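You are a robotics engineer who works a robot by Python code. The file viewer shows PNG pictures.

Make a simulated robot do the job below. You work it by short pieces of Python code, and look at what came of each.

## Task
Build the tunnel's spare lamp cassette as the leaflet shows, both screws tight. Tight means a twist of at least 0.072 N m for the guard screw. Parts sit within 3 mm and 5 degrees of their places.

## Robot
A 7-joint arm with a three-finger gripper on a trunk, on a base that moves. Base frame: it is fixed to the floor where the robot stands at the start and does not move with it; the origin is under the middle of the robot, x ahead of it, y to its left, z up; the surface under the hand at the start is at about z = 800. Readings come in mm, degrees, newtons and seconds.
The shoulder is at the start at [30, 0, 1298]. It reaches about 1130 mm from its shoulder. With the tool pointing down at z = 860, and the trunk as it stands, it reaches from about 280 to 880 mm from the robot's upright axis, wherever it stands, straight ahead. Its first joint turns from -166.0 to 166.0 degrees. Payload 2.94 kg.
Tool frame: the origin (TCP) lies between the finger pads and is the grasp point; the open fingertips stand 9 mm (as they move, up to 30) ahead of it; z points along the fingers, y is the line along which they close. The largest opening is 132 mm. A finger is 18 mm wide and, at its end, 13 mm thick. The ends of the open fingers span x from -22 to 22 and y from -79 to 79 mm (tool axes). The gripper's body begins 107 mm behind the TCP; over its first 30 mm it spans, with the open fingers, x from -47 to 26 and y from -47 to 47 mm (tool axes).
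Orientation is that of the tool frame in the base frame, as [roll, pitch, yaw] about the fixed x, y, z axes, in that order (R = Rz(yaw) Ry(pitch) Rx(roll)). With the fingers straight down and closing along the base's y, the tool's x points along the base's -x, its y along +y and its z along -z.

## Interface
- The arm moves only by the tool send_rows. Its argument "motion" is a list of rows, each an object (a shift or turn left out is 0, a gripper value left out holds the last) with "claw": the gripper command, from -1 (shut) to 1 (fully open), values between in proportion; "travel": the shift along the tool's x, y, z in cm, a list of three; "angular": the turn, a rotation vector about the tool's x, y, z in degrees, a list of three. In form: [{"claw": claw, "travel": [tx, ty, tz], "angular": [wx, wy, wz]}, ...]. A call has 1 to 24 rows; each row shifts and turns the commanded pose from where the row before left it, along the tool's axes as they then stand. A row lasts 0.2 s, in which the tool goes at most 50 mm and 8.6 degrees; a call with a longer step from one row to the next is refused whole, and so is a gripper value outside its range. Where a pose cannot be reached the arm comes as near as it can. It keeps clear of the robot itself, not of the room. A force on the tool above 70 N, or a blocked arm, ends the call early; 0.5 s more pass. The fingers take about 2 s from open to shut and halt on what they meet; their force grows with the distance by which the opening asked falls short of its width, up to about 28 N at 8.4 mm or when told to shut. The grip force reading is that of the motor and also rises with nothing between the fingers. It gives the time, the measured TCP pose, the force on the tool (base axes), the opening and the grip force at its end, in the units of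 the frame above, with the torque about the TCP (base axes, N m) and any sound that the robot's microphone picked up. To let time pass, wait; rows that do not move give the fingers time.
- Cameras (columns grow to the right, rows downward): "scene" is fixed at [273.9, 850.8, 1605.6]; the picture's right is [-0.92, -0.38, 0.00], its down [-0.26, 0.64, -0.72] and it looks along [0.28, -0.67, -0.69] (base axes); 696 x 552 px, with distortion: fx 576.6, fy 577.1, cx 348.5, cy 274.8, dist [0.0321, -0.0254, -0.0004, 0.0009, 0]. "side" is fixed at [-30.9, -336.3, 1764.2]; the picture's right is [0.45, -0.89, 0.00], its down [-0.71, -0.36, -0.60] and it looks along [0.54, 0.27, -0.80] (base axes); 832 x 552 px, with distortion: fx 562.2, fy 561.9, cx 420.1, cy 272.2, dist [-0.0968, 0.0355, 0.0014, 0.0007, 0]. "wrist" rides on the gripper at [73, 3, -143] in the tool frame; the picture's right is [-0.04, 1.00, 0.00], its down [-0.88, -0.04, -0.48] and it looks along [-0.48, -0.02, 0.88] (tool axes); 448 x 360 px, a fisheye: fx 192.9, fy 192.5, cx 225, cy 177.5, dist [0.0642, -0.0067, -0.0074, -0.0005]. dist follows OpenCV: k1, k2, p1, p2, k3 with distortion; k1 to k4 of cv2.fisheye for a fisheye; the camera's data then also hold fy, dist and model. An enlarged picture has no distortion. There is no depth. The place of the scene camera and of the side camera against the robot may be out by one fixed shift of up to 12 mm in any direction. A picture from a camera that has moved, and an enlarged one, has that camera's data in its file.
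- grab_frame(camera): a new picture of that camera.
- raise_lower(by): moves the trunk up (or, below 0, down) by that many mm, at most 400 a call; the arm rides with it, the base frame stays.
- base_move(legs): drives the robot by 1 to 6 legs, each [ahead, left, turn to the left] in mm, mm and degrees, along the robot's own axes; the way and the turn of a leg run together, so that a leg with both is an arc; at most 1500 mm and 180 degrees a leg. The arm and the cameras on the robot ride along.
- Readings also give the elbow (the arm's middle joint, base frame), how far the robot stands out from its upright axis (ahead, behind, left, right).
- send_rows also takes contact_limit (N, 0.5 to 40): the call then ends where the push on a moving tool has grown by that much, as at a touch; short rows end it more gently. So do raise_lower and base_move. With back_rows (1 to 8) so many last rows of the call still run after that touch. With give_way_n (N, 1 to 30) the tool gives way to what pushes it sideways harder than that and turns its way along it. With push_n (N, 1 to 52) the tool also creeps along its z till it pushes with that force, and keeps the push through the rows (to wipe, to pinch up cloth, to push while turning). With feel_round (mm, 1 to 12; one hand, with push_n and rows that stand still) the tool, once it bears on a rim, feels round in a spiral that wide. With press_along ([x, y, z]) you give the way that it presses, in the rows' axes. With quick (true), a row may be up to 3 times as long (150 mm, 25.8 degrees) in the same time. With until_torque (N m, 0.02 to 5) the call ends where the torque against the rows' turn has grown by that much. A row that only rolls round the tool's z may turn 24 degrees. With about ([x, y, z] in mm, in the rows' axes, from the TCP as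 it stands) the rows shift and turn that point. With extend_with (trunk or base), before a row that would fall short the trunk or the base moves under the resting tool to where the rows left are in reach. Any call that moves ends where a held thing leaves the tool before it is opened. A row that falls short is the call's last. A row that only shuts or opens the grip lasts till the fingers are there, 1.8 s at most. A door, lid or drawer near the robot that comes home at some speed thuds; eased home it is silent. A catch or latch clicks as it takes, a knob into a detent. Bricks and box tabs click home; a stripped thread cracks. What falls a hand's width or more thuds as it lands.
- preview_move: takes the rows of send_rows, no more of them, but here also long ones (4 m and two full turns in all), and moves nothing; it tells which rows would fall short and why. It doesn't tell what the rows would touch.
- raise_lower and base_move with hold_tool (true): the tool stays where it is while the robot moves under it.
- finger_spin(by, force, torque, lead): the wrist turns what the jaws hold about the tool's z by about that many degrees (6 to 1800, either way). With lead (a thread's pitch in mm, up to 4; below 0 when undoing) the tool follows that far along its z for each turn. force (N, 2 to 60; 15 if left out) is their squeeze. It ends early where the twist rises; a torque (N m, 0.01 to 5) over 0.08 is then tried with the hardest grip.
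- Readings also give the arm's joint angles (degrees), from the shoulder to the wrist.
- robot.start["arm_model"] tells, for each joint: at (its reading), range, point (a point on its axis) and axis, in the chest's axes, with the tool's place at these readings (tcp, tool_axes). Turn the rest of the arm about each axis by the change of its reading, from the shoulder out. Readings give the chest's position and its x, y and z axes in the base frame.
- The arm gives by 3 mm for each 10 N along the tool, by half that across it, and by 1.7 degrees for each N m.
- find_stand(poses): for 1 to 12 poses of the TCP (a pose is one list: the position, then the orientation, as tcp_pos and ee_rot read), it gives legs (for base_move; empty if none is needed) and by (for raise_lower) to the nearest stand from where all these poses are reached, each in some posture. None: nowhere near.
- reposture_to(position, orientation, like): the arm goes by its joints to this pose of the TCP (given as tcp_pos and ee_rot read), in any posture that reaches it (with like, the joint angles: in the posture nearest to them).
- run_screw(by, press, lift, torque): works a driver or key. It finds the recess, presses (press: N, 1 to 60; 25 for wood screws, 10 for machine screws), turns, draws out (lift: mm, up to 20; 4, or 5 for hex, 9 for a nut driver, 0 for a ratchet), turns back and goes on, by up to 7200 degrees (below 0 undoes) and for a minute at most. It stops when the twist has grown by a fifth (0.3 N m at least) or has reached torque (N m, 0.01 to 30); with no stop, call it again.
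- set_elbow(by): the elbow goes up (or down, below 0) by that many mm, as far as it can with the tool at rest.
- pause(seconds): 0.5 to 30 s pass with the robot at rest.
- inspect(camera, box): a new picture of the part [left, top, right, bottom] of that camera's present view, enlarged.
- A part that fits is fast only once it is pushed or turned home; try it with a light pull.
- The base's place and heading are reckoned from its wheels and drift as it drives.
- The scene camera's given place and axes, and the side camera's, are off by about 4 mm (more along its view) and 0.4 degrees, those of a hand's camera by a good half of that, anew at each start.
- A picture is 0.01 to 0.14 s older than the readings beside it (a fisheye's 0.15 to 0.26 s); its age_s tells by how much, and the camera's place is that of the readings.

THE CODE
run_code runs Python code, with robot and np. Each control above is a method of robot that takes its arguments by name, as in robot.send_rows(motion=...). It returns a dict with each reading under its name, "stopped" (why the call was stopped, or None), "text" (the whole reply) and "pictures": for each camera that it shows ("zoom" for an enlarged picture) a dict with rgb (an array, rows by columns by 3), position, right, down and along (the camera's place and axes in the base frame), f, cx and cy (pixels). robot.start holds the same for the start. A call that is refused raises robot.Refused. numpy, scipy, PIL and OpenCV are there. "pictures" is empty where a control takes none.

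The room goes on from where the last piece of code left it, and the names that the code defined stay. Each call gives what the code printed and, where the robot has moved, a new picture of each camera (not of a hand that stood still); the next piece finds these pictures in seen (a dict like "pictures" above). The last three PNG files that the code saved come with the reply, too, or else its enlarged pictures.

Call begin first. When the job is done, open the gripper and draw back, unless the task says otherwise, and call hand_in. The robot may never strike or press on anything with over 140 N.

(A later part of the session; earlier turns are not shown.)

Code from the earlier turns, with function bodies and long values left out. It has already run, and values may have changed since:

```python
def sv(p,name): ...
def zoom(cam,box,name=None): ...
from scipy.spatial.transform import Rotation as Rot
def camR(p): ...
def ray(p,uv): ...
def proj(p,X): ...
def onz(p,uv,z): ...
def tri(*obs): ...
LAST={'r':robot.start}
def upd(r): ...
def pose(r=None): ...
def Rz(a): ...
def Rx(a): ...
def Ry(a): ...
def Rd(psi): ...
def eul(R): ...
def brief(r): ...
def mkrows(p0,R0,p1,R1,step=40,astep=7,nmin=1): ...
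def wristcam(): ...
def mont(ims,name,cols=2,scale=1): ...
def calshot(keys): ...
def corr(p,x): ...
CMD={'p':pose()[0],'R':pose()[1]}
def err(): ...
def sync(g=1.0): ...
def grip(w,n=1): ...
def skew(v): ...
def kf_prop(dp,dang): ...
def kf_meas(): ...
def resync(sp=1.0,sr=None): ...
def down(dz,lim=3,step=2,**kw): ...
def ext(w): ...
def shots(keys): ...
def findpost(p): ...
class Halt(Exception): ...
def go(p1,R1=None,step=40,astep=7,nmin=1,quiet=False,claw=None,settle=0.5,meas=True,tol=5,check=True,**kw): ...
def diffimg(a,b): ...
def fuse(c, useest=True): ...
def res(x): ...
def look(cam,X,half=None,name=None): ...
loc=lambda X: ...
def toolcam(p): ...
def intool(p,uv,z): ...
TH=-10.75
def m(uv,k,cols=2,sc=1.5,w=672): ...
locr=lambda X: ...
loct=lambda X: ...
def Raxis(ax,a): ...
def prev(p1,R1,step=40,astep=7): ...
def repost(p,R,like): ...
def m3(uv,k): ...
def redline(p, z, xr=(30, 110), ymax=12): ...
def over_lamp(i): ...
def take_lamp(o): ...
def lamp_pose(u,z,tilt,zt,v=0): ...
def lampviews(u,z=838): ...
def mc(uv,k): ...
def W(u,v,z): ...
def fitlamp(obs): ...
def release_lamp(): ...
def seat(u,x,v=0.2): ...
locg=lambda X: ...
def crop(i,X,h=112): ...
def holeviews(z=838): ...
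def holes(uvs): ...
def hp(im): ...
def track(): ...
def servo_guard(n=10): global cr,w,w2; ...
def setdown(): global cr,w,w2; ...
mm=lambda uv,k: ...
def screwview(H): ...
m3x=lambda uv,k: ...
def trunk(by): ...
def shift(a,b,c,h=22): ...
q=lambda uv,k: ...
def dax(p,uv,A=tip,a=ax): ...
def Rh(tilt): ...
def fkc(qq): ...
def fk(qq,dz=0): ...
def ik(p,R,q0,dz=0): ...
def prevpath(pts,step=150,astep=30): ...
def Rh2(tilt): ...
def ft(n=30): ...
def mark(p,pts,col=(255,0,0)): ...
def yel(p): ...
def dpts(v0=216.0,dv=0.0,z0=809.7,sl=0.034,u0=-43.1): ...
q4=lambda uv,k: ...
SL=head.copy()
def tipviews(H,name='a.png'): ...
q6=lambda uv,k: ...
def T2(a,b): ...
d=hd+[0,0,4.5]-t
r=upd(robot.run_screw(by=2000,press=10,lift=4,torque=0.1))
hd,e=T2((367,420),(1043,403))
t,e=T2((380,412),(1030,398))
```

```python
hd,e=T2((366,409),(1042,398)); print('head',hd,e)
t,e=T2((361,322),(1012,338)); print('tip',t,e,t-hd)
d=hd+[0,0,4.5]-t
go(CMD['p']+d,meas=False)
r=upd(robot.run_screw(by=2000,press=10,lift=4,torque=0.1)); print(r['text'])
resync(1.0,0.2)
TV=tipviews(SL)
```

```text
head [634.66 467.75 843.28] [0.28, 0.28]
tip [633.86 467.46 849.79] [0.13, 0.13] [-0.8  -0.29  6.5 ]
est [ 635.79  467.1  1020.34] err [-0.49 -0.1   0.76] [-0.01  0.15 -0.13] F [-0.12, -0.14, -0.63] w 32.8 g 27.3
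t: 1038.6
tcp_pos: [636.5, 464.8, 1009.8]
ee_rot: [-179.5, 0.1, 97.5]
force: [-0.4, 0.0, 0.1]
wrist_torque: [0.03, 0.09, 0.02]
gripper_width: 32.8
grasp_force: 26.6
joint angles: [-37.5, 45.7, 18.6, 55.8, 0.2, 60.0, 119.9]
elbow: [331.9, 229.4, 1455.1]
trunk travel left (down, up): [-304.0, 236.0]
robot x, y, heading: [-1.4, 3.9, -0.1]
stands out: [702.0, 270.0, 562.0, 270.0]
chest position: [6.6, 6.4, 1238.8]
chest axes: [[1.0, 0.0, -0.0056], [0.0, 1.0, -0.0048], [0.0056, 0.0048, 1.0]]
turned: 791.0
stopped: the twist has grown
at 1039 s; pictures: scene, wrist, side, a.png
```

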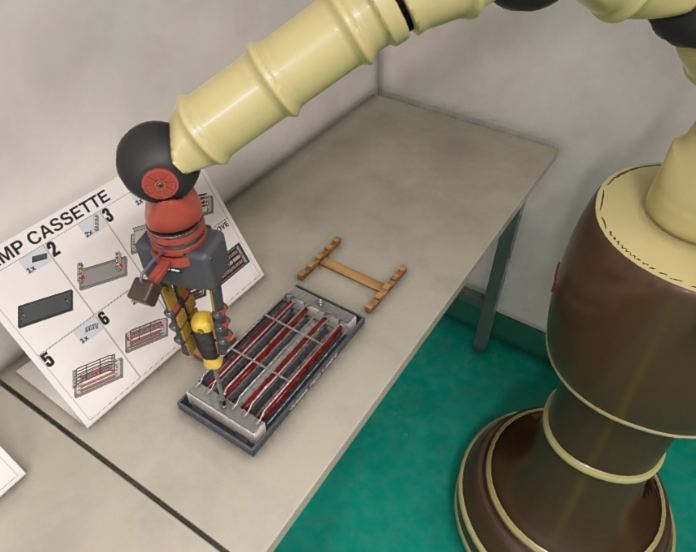

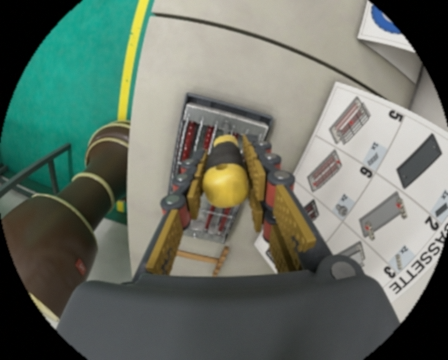

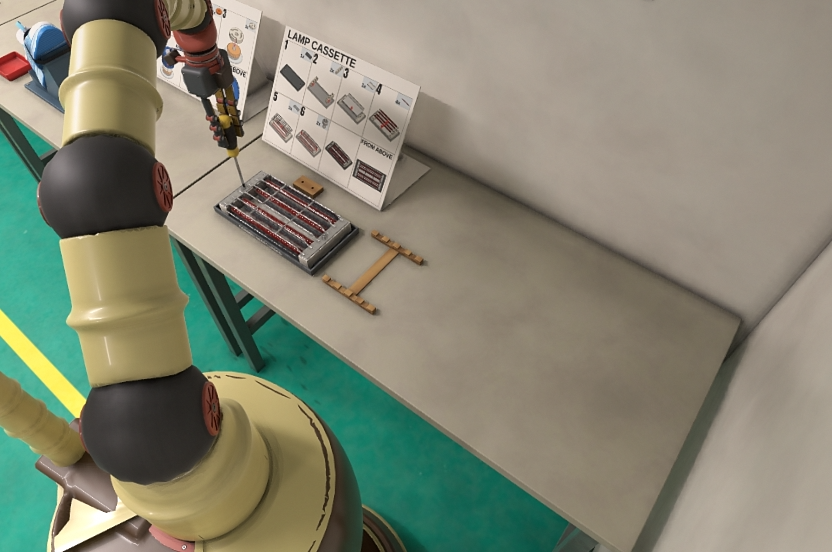

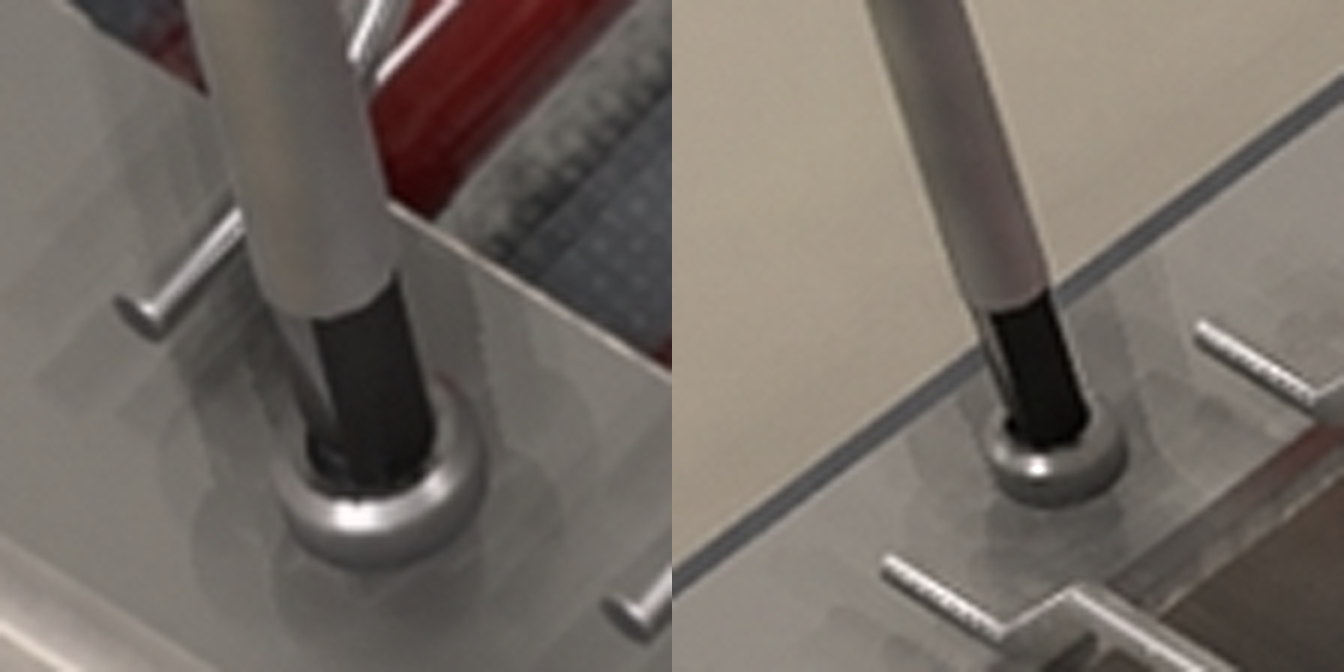

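```python
def tz(n=8):
    T=[];F=[]
    for i in range(n):
        r=upd(robot.pause(seconds=0.5)); T.append(r['wrist_torque']); F.append(r['mean force'])
        if 'sound' in r['text']: print(r['text'])
    return np.mean(T,0),np.mean(F,0),r['joint angles'][6]
print(tz())
for i in range(8):
    r=trunk(-0.8); print(r['mean force'],r['wrist_torque'])
    if r['mean force'][2]>8: break
print(tz())
```

```text
(array([-0.06,  0.01, -0.  ]), array([ 0.01, -0.38,  0.29]), 120.2)
[-0.06, -0.27, 2.61] [-0.03, -0.02, 0.04]
[-0.2, -0.05, 2.95] [0.0, 0.02, -0.02]
[0.02, 0.05, 4.69] [-0.01, 0.06, -0.02]
[-0.45, 0.06, 5.92] [-0.04, 0.04, -0.02]
[-0.45, 0.08, 7.68] [0.01, 0.11, 0.0]
[-0.58, -0.43, 7.72] [-0.03, 0.13, 0.04]
[-0.73, -0.64, 9.51] [-0.13, 0.15, 0.01]
(array([-0.1 ,  0.14,  0.01]), array([-0.74, -0.49,  9.58]), 120.0)
at 1055 s; pictures: scene, wrist, side
```

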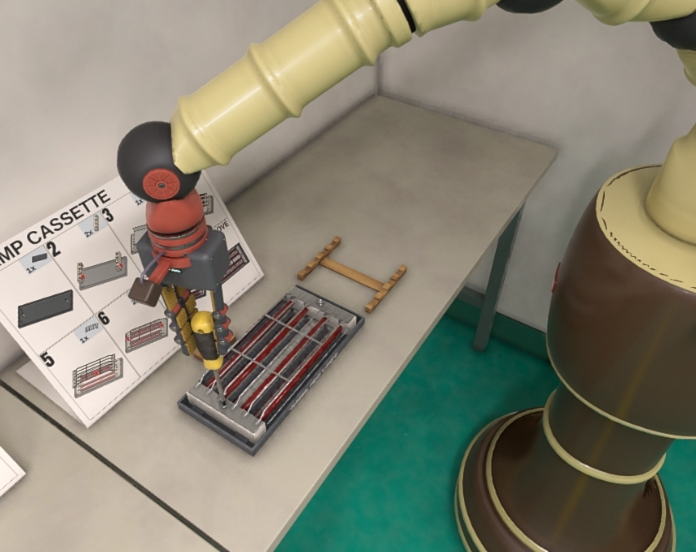

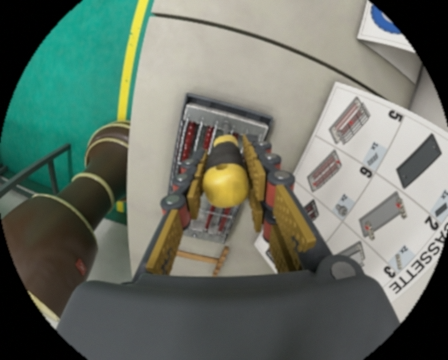

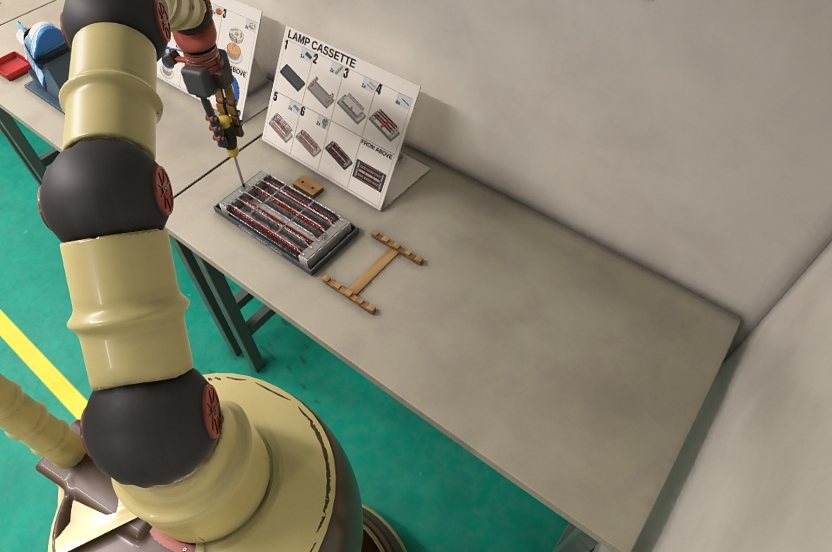

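```python
def roll(a):
    r=upd(robot.send_rows(motion=[{'angular':[0,0,float(a)]}])); CMD['R']=CMD['R']@Rot.from_rotvec([0,0,a],degrees=True).as_matrix()
    if r['stopped'] or 'sound' in r['text']: print(r['text'])
    return r
def feel(step=1.5,lim=0.088,nmax=16):
    tot=0
    for i in range(nmax):
        r=roll(step); tot+=step; T,F,j=tz(8); print(tot,'first',r['wrist_torque'][2],'Tz %.3f'%T[2],F.round(1),j)
        if T[2]>=lim or F[2]>16: break
    return tot
tot=feel()
```

```text
1.5 first 0.01 Tz 0.025 [-0.7 -0.1  9.4] 121.3
3.0 first 0.02 Tz 0.015 [-0.6 -0.2  9.5] 122.7
4.5 first 0.08 Tz 0.015 [-0.5 -0.3  9.4] 124.2
6.0 first 0.05 Tz 0.030 [-0.5 -0.2  9.7] 125.8
7.5 first 0.02 Tz 0.029 [-0.8 -0.3  9.6] 127.2
9.0 first 0.1 Tz 0.009 [-0.6 -0.4  9.4] 128.6
10.5 first 0.04 Tz 0.021 [-0.6 -0.3  9.4] 130.1
12.0 first 0.06 Tz 0.021 [-0.4  0.   9.5] 132.0
13.5 first 0.04 Tz 0.027 [-0.9  0.4  9.7] 133.2
15.0 first 0.03 Tz 0.011 [-0.6 -0.1  9.4] 134.7
16.5 first 0.01 Tz 0.046 [-0.7 -0.2  9.3] 136.1
18.0 first 0.12 Tz 0.041 [-0.7 -0.3 11.1] 137.5
19.5 first 0.13 Tz 0.019 [-0.5 -0.2  9.7] 139.0
21.0 first 0.07 Tz 0.068 [-0.6 -0.2 11.2] 140.5
22.5 first 0.15 Tz 0.033 [-0.3 -0.3 11.2] 142.0
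24.0 first 0.04 Tz 0.020 [-0.3 -0.1 10.8] 143.6
at 1130 s; pictures: scene, wrist, side
```

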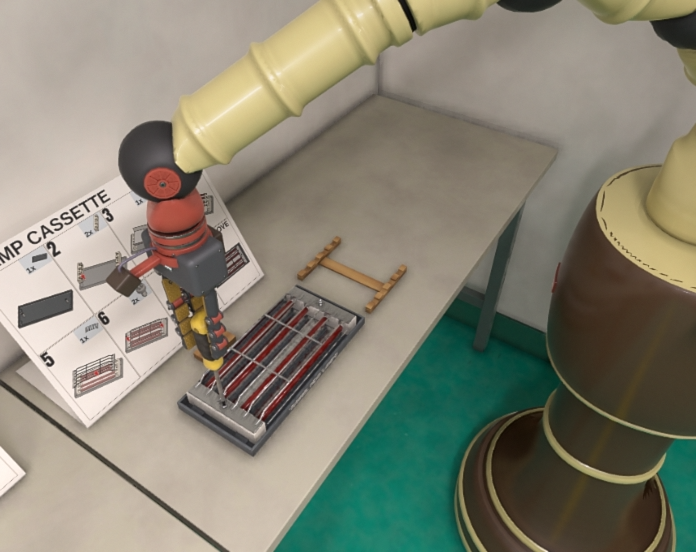

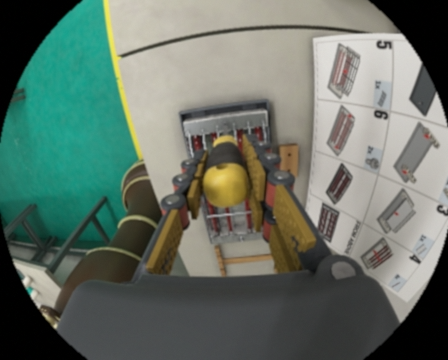

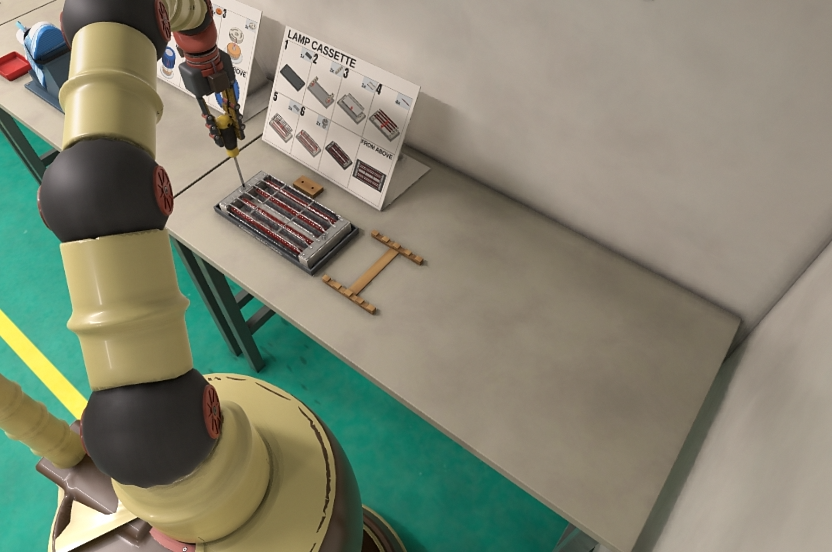

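```python
print(LAST['r']['text'])
HB=[110+100,135,110+135,215]
z0=zoom('wrist',[195,145,255,205]); TV0=tipviews(SL,'b.png')
j0=LAST['r']['joint angles'][6]
r=upd(robot.send_rows(motion=[{'angular':[0,0,0.5]}]*8,until_torque=0.08)); print(r['text'])
for i in range(4):
    r=upd(robot.pause(seconds=0.5)); print(r['wrist_torque'],r['joint angles'][6])
z1=zoom('wrist',[195,145,255,205])
mont([z0,z1],'a.png',2,1.5)
```

```text
t: 1129.5
tcp_pos: [636.5, 466.0, 1009.3]
ee_rot: [-179.8, -0.3, 73.6]
force: [0.4, 0.2, 10.6]
mean force: [-0.42, -0.3, 10.73]
wrist_torque: [-0.04, 0.03, 0.0]
gripper_width: 32.8
grasp_force: 27.3
joint angles: [-37.5, 45.7, 18.6, 55.7, 0.4, 59.7, 143.6]
elbow: [332.0, 229.0, 1453.9]
trunk travel left (down, up): [-299.0, 241.0]
robot x, y, heading: [-1.4, 3.9, -0.1]
stands out: [701.0, 270.0, 560.0, 270.0]
chest position: [4.2, 5.2, 1236.9]
chest axes: [[1.0, 0.0, -0.0042], [0.0, 1.0, -0.0038], [0.0042, 0.0038, 1.0]]
t: 1131.9
tcp_pos: [636.1, 468.2, 1010.8]
ee_rot: [-179.6, -0.2, 70.5]
force: [-0.5, 0.3, 1.6]
wrist_torque: [0.03, 0.1, 0.06]
gripper_width: 32.8
grasp_force: 27.0
joint angles: [-37.4, 45.4, 18.7, 55.9, 0.5, 59.7, 146.5]
elbow: [329.7, 229.8, 1453.6]
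joints allow a turn about the tool's z of: [20.0, -320.0]
trunk travel left (down, up): [-302.0, 238.0]
robot x, y, heading: [-1.4, 3.9, -0.1]
stands out: [702.0, 270.0, 558.0, 270.0]
chest position: [6.0, 5.7, 1236.0]
chest axes: [[1.0, 0.0, -0.0055], [0.0, 1.0, -0.0047], [0.0055, 0.0047, 1.0]]
stopped in row 8: the torque grew by the amount asked; the commanded pose is now the measured one
[-0.05, 0.02, 0.05] 146.7
[-0.06, 0.0, 0.06] 146.7
[-0.07, 0.0, 0.09] 146.7
[-0.08, -0.02, 0.03] 146.7
at 1134 s; pictures: scene, wrist, side, b.png, a.png
```

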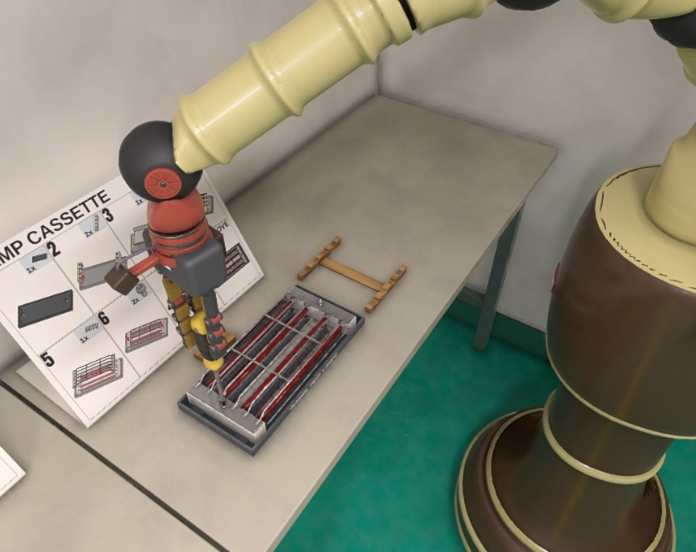

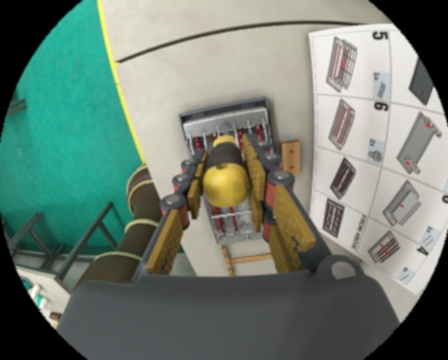

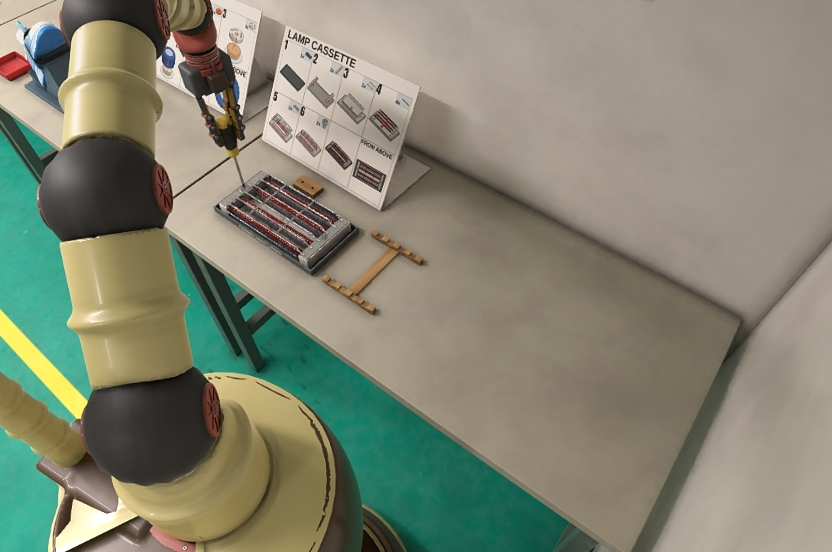

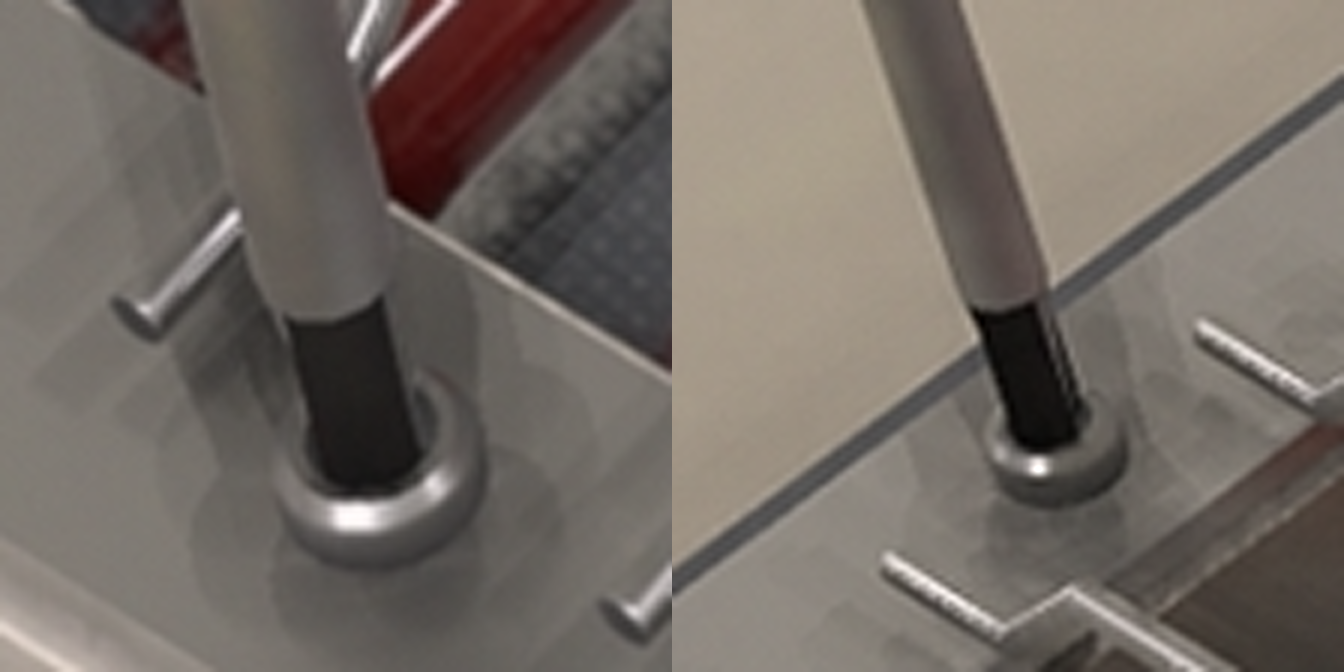

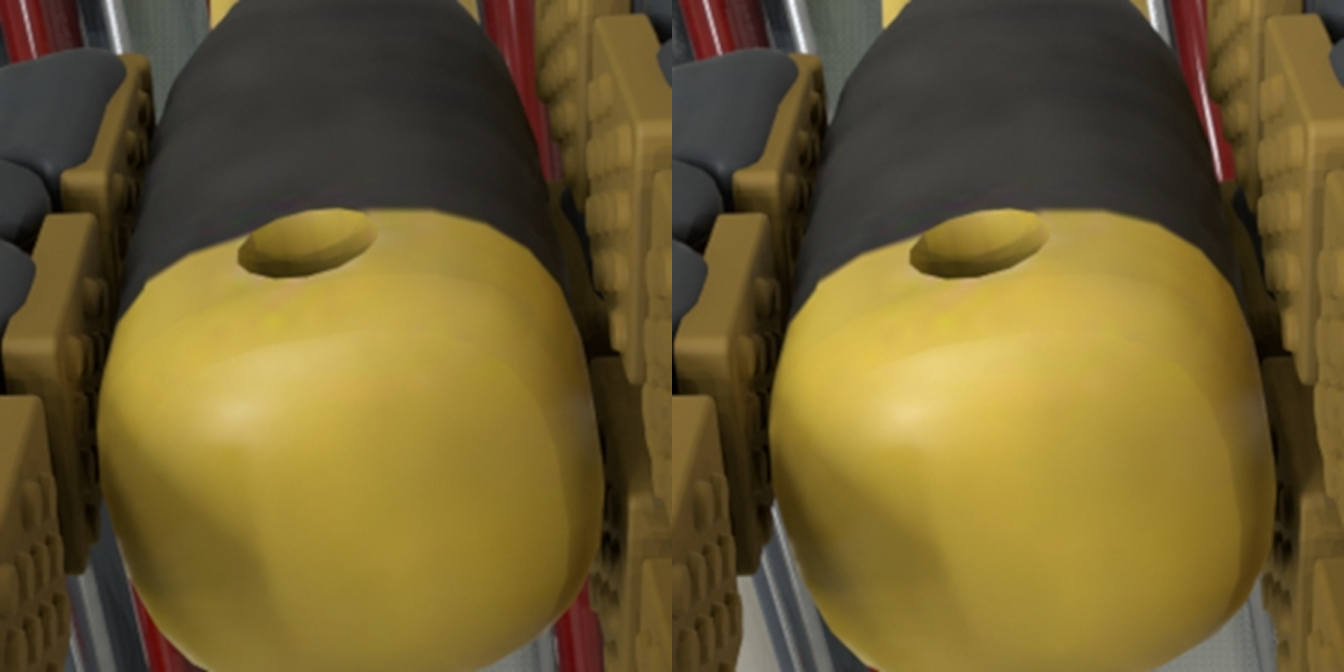

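```python
resync(1.0,0.2)
roll(-2.0); print(tz(6))
for i in range(8):
    r=trunk(-0.8); 
    if r['mean force'][2]>8: break
print(tz(8))
r=upd(robot.send_rows(motion=[{'angular':[0,0,0.5]}]*14,until_torque=0.11)); print(r['text'])
for i in range(6):
    r=upd(robot.pause(seconds=0.5)); print(r['wrist_torque'],r['mean force'],r['joint angles'][6])
resync(1.0,0.2)
```

```text
(array([0.07, 0.03, 0.01]), array([-0.18,  0.5 , -0.66]), 144.8)
(array([-0.  ,  0.21,  0.  ]), array([-1.18, -0.06,  9.2 ]), 144.6)
t: 1152.9
tcp_pos: [636.1, 466.5, 1009.0]
ee_rot: [-179.9, -0.7, 65.8]
force: [-0.5, 0.2, 8.1]
wrist_torque: [-0.04, 0.09, 0.06]
gripper_width: 32.8
grasp_force: 27.4
joint angles: [-37.4, 44.9, 18.9, 56.2, 0.5, 59.1, 151.4]
elbow: [328.9, 231.5, 1455.6]
joints allow a turn about the tool's z of: [20.0, -320.0]
trunk travel left (down, up): [-296.0, 244.0]
robot x, y, heading: [-1.4, 3.9, -0.1]
stands out: [699.0, 270.0, 555.0, 270.0]
chest position: [4.4, 4.5, 1233.3]
chest axes: [[1.0, 0.0, -0.0041], [0.0, 1.0, -0.0037], [0.0041, 0.0037, 1.0]]
[0.0, 0.19, 0.06] [-0.61, 0.05, 9.49] 151.4
[-0.07, 0.19, 0.03] [-0.71, -0.2, 8.85] 151.4
[-0.05, 0.14, 0.01] [-0.64, 0.29, 9.51] 151.5
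[-0.02, 0.19, 0.07] [-1.19, -0.28, 9.2] 151.5
[-0.02, 0.13, 0.04] [-0.37, -0.36, 9.25] 151.5
[-0.05, 0.13, 0.02] [-1.19, -0.02, 9.13] 151.5
at 1156 s; pictures: scene, wrist, side
```

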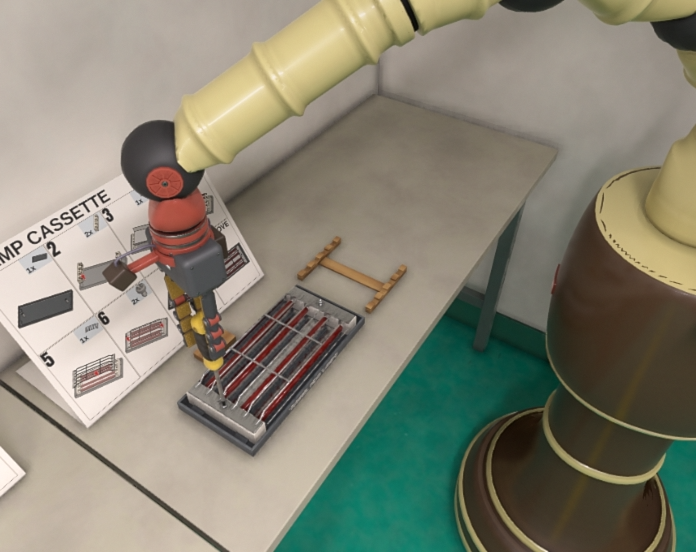

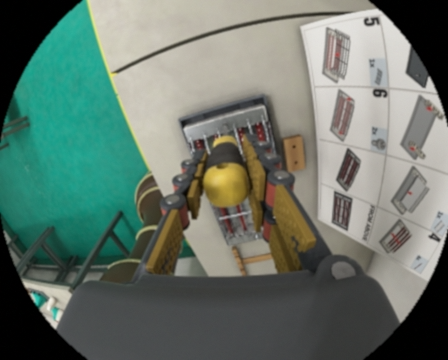

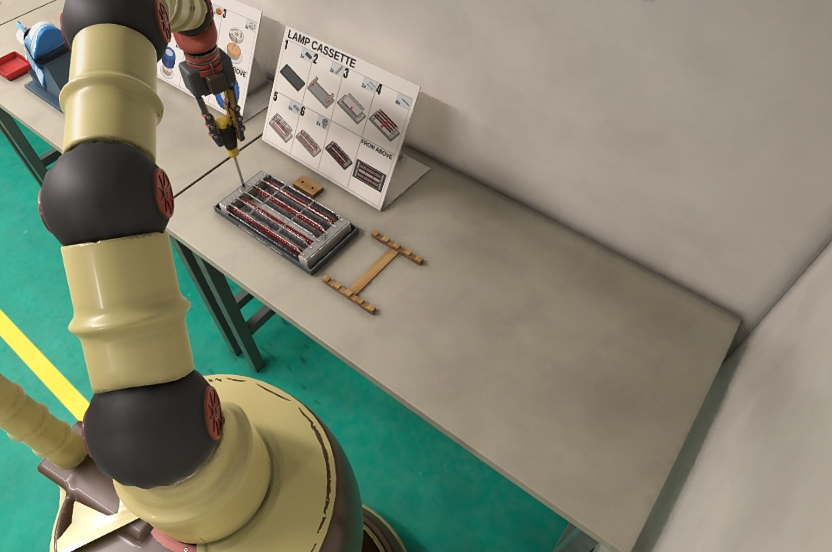

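```python
roll(-2.0)
trunk(6); trunk(8); resync(1.0,0.2)
TV=tipviews(SL)
go(CMD['p']+[0,0,15],quiet=True)
go(CMD['p'],Rd(TH),quiet=True)
for thr in (0.05,0.04,0.03,0.02):
    out=[]
    for k in range(3):
        r=upd(robot.send_rows(motion=[{'angular':[0,0,-0.5]}]*14,until_torque=thr)); out.append(r['stopped'])
    print(thr,out)
resync(1.0,0.2); print(LAST['r']['joint angles'])
```

```text
0.05 [None, None, None]
0.04 [None, None, None]
0.03 [None, None, None]
0.02 [None, None, None]
[-37.6, 44.3, 18.4, 56.3, -0.1, 60.5, -35.7]
at 1203 s; pictures: scene, wrist, side, a.png
```

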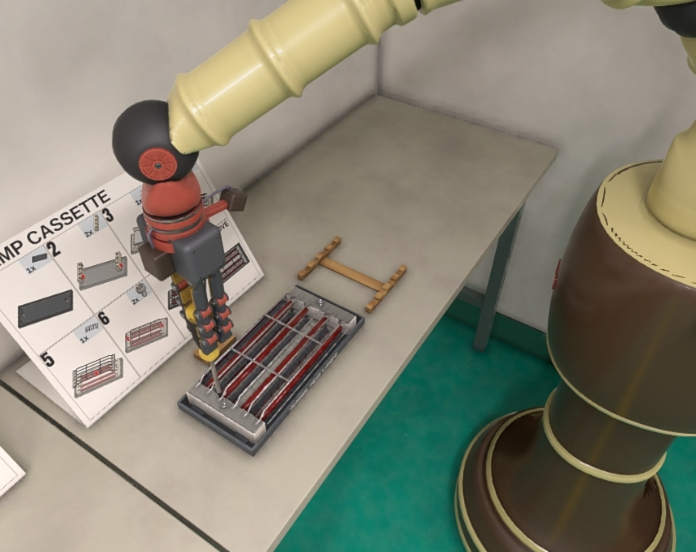

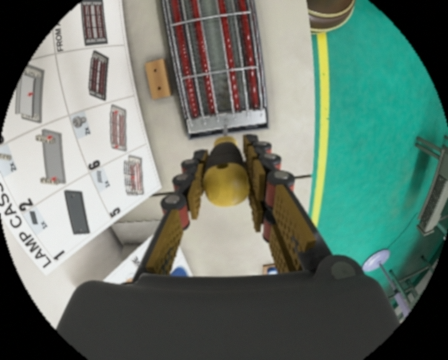

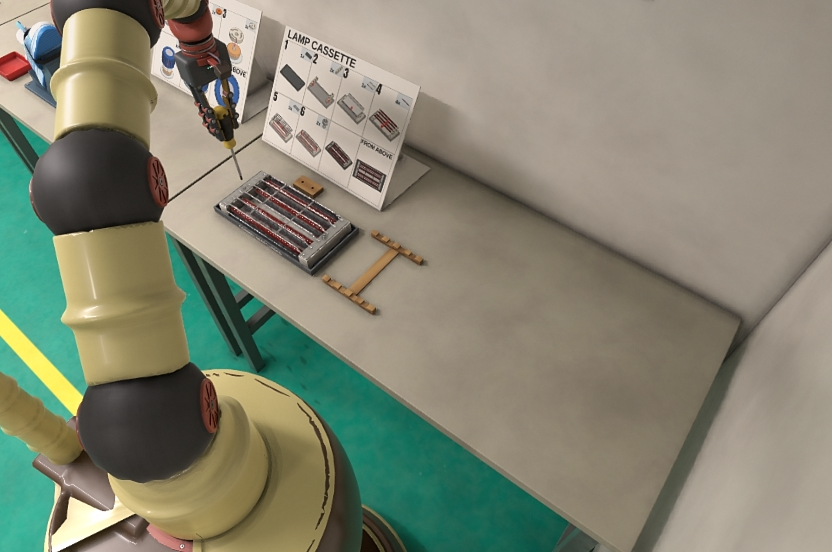

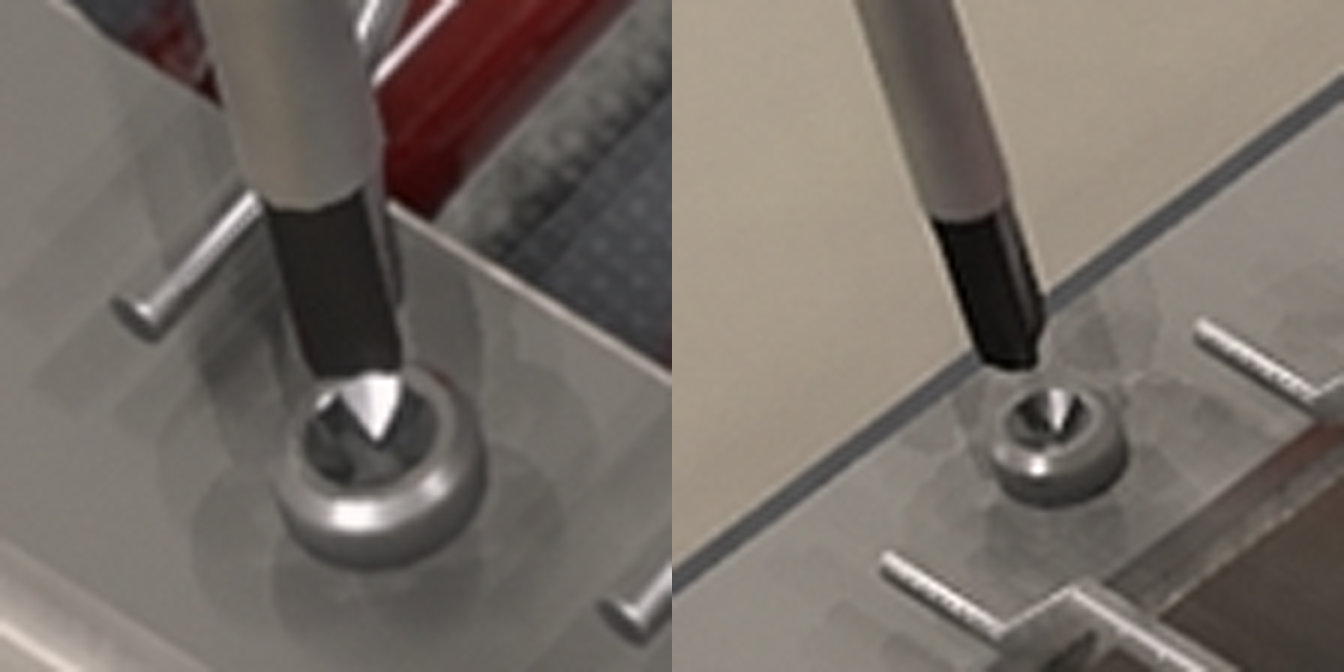

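```python
hdL,e=T2((371,432),(1049,416)); print('left head',hdL,e)
go(CMD['p']+[0,0,25])
SR=np.array([586.8,211.9,845.6])
go([SR[0]+0.8,SR[1]-0.8,CMD['p'][2]],Rd(TH+155),step=25,astep=5)
go([SR[0]+0.8,SR[1]-0.8,SR[2]+172.3+9],step=6,contact_limit=3)
print(LAST['r']['joint angles'])
TV=tipviews(SR)
```

```text
left head [634.71 467.77 841.55] [0.3, 0.3]
est [ 636.03  467.33 1058.64] err [-1.1  1.2 -0.1] [0. 0. 0.] F [0.18, 0.07, -0.89] w 32.8 g 26.6
est [ 588.49  210.06 1059.62] err [ 1.5  -1.9   1.86] [ 0.22 -0.04 -0.05] F [-0.03, -0.19, -1.04] w 32.8 g 26.7
est [ 587.26  211.   1026.75] err [-0.9 -0.3 -0.4] [ 0.19 -0.03 -0.08] F [0.46, 0.03, -0.88] w 32.8 g 27.0
[-20.7, 19.2, 31.4, 85.7, 0.1, 43.3, -123.7]
at 1212 s; pictures: scene, wrist, side, a.png
```

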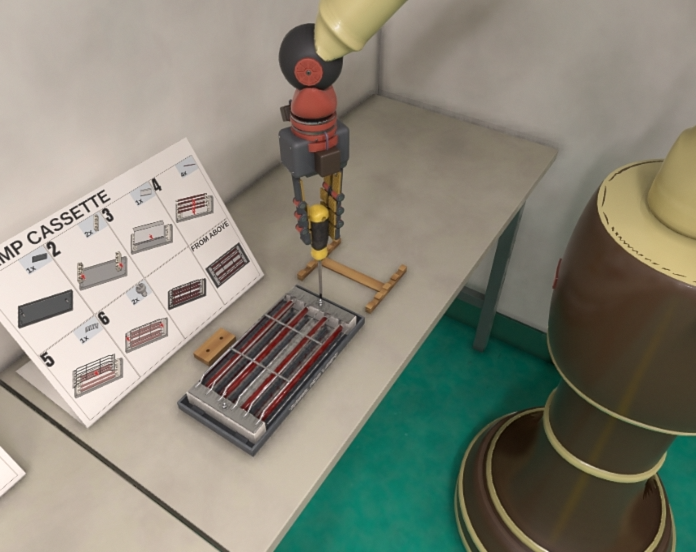

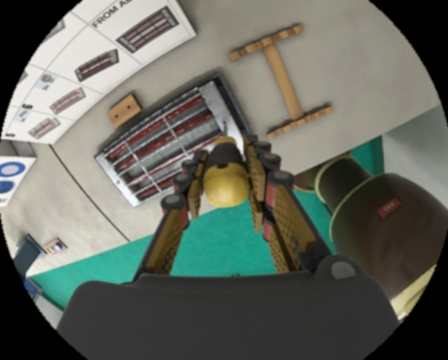

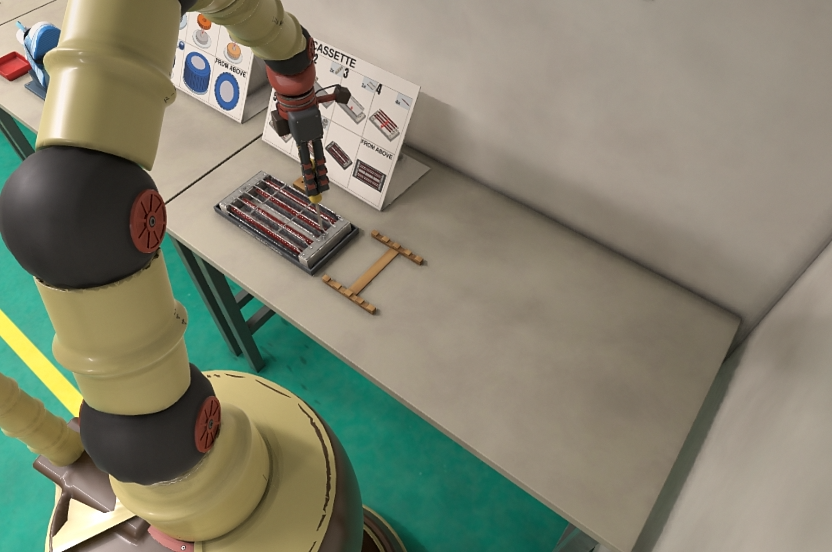

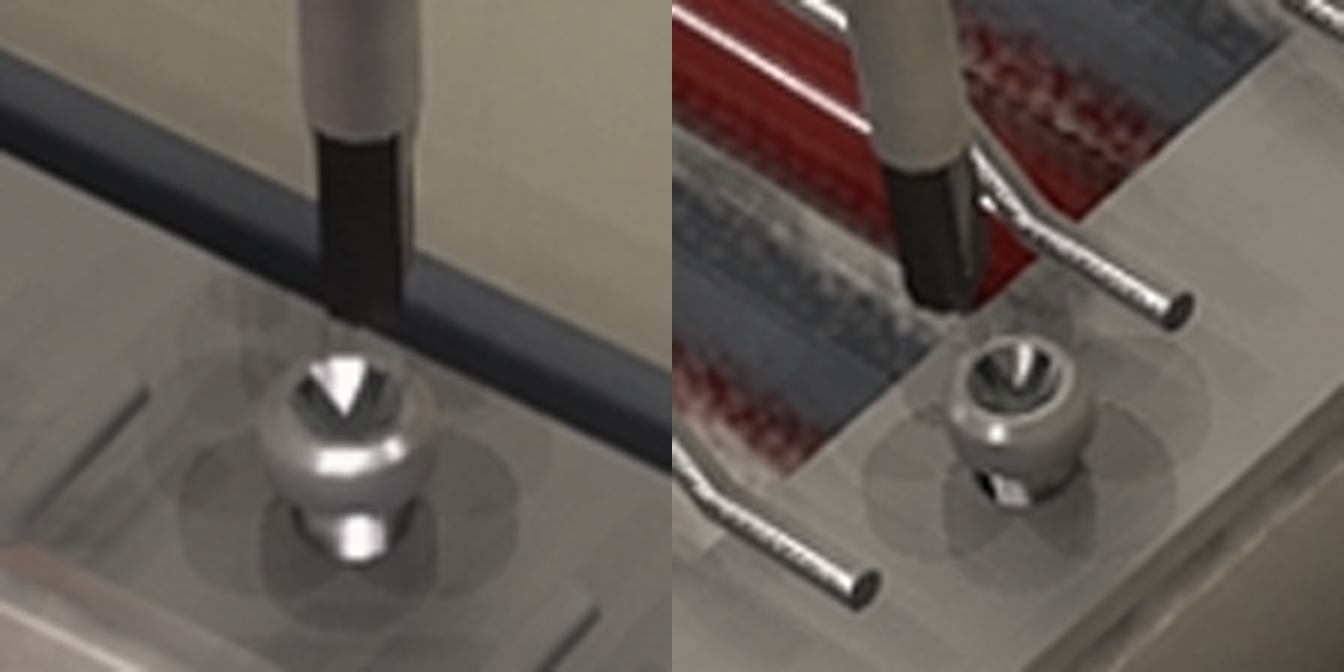

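```python
hd,e=T2((346,396),(1014,375)); print('head',hd,e)
t,e=T2((366,325),(952,308)); print('tip',t,e,t-hd)
d=hd+[0,0,5]-t
go(CMD['p']+d,meas=False)
TV=tipviews(SR)
```

```text
head [586.69 212.37 845.43] [0.16, 0.16]
tip [584.49 214.05 853.1 ] [0.08, 0.08] [-2.2   1.68  7.66]
est [ 589.46  209.32 1024.09] err [-1.06 -0.22 -0.79] [ 0.11  0.02 -0.07] F [0.1, -0.2, -0.91] w 32.8 g 26.5
at 1213 s; pictures: scene, wrist, side, a.png
```

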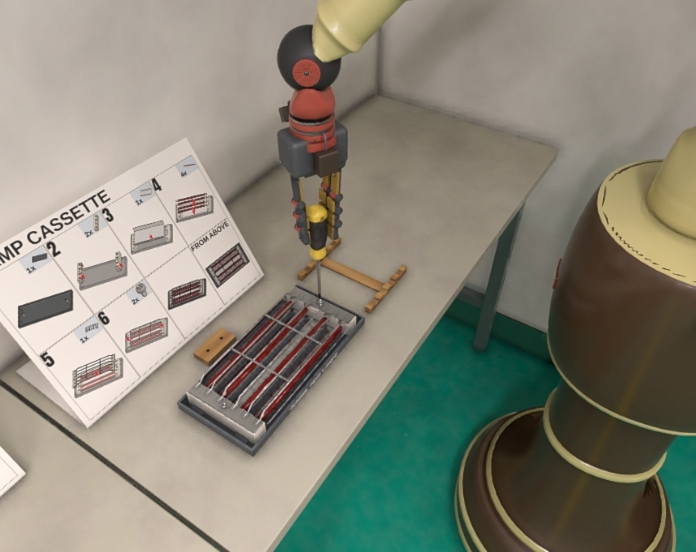

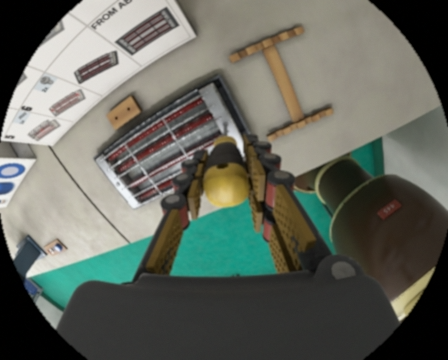

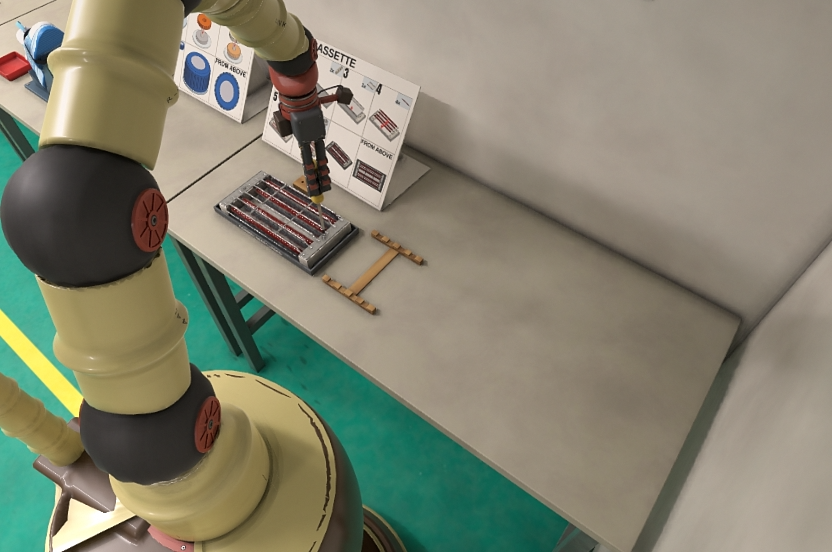

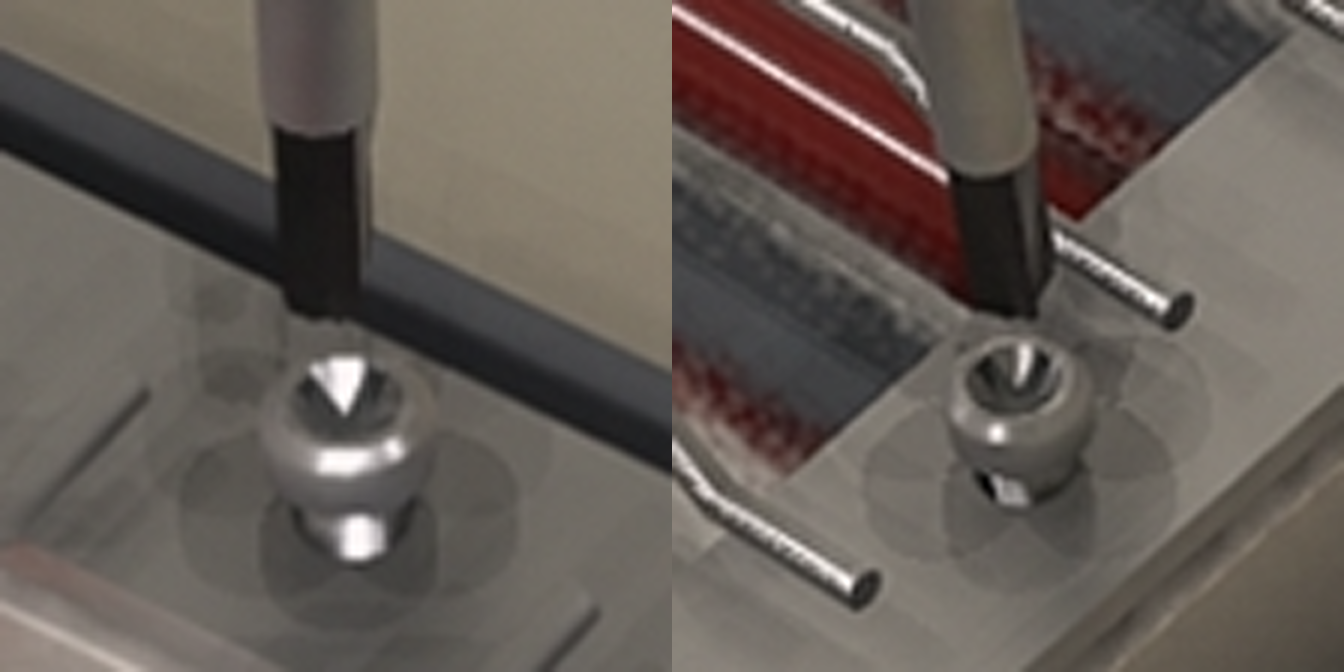

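```python
t,e=T2((324,322),(1016,316)); print('tip',t,e,t-hd)
d=hd+[0,0,5]-t; d[2]=0
go(CMD['p']+d*0.7,meas=False)
r=upd(robot.run_screw(by=2400,press=10,lift=4,torque=0.1)); print(r['text'])
resync(1.0,0.2)
TV=tipviews(SR)
```

```text
tip [587.78 212.08 850.03] [0.03, 0.03] [ 1.1  -0.29  4.6 ]
est [ 588.69  209.52 1024.09] err [-0.99  0.28 -1.19] [ 0.19 -0.04 -0.07] F [0.28, 0.19, -0.97] w 32.8 g 26.9
t: 1270.3
tcp_pos: [584.5, 210.4, 1018.4]
ee_rot: [179.6, -0.6, 75.8]
force: [-0.9, -0.3, -0.3]
wrist_torque: [-0.04, 0.0, 0.01]
gripper_width: 32.8
grasp_force: 26.5
joint angles: [-20.6, 19.0, 32.3, 86.1, 0.3, 41.7, 124.5]
elbow: [289.3, 95.0, 1564.2]
trunk travel left (down, up): [-311.0, 229.0]
robot x, y, heading: [-1.4, 3.9, -0.1]
stands out: [646.0, 270.0, 303.0, 270.0]
chest position: [6.5, 2.4, 1244.8]
chest axes: [[1.0, 0.0, -0.0048], [0.0, 1.0, -0.0025], [0.0048, 0.0025, 1.0]]
turned: 739.0
at 1270 s; pictures: scene, wrist, side, a.png
```

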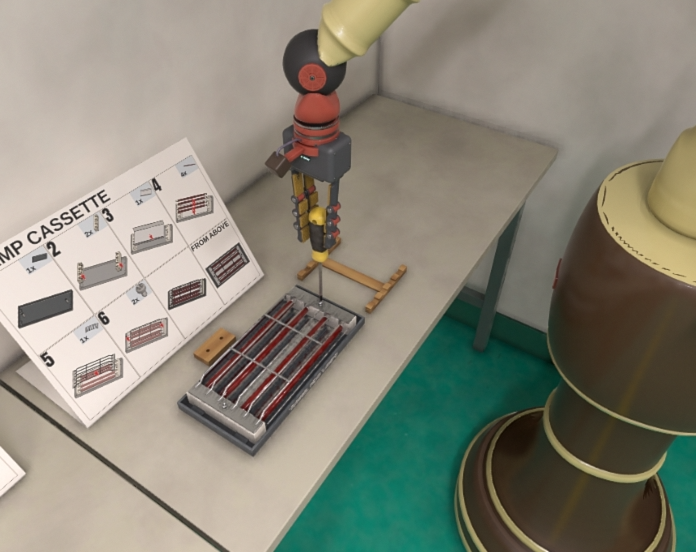

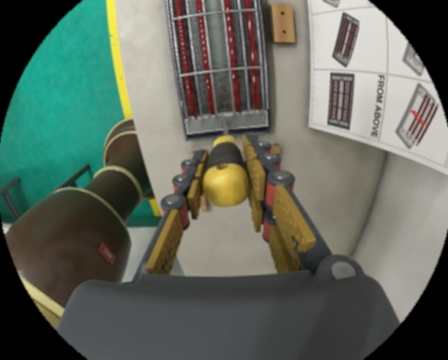

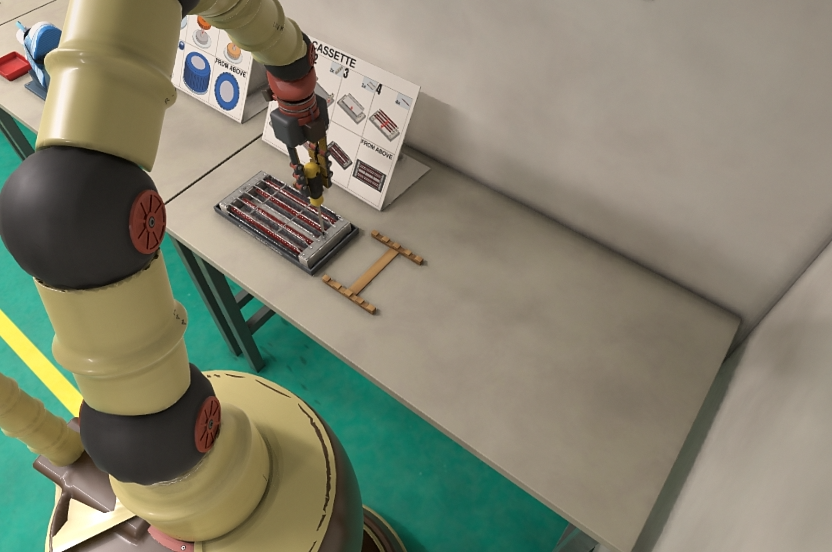

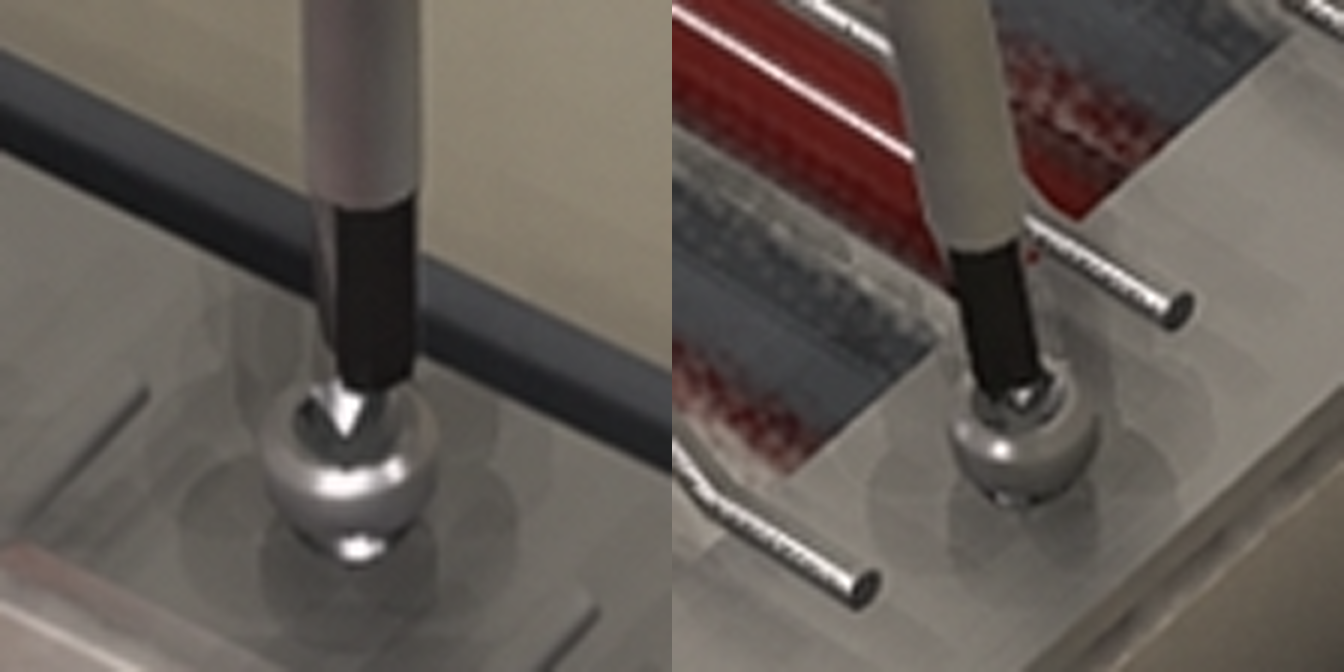

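```python
hd,e=T2((348,421),(1018,396)); print('head',hd,e)
go(CMD['p']+[0,0,5.5],meas=False,quiet=True)
for psi in (0,90,155): go(CMD['p'],Rd(TH+psi),quiet=True)
go([589.0,209.6,hd[2]+173.3+5.5])
print(LAST['r']['joint angles'])
TV=tipviews(SR)
```

```text
head [586.63 212.35 843.57] [0.14, 0.14]
est [ 588.87  209.68 1022.57] err [-0.5   0.3   0.73] [-0.1  -0.02  0.03] F [-0.05, -0.32, -0.93] w 32.8 g 26.4
[-20.5, 19.5, 31.8, 85.1, 0.0, 43.3, -123.7]
at 1282 s; pictures: scene, wrist, side, a.png
```

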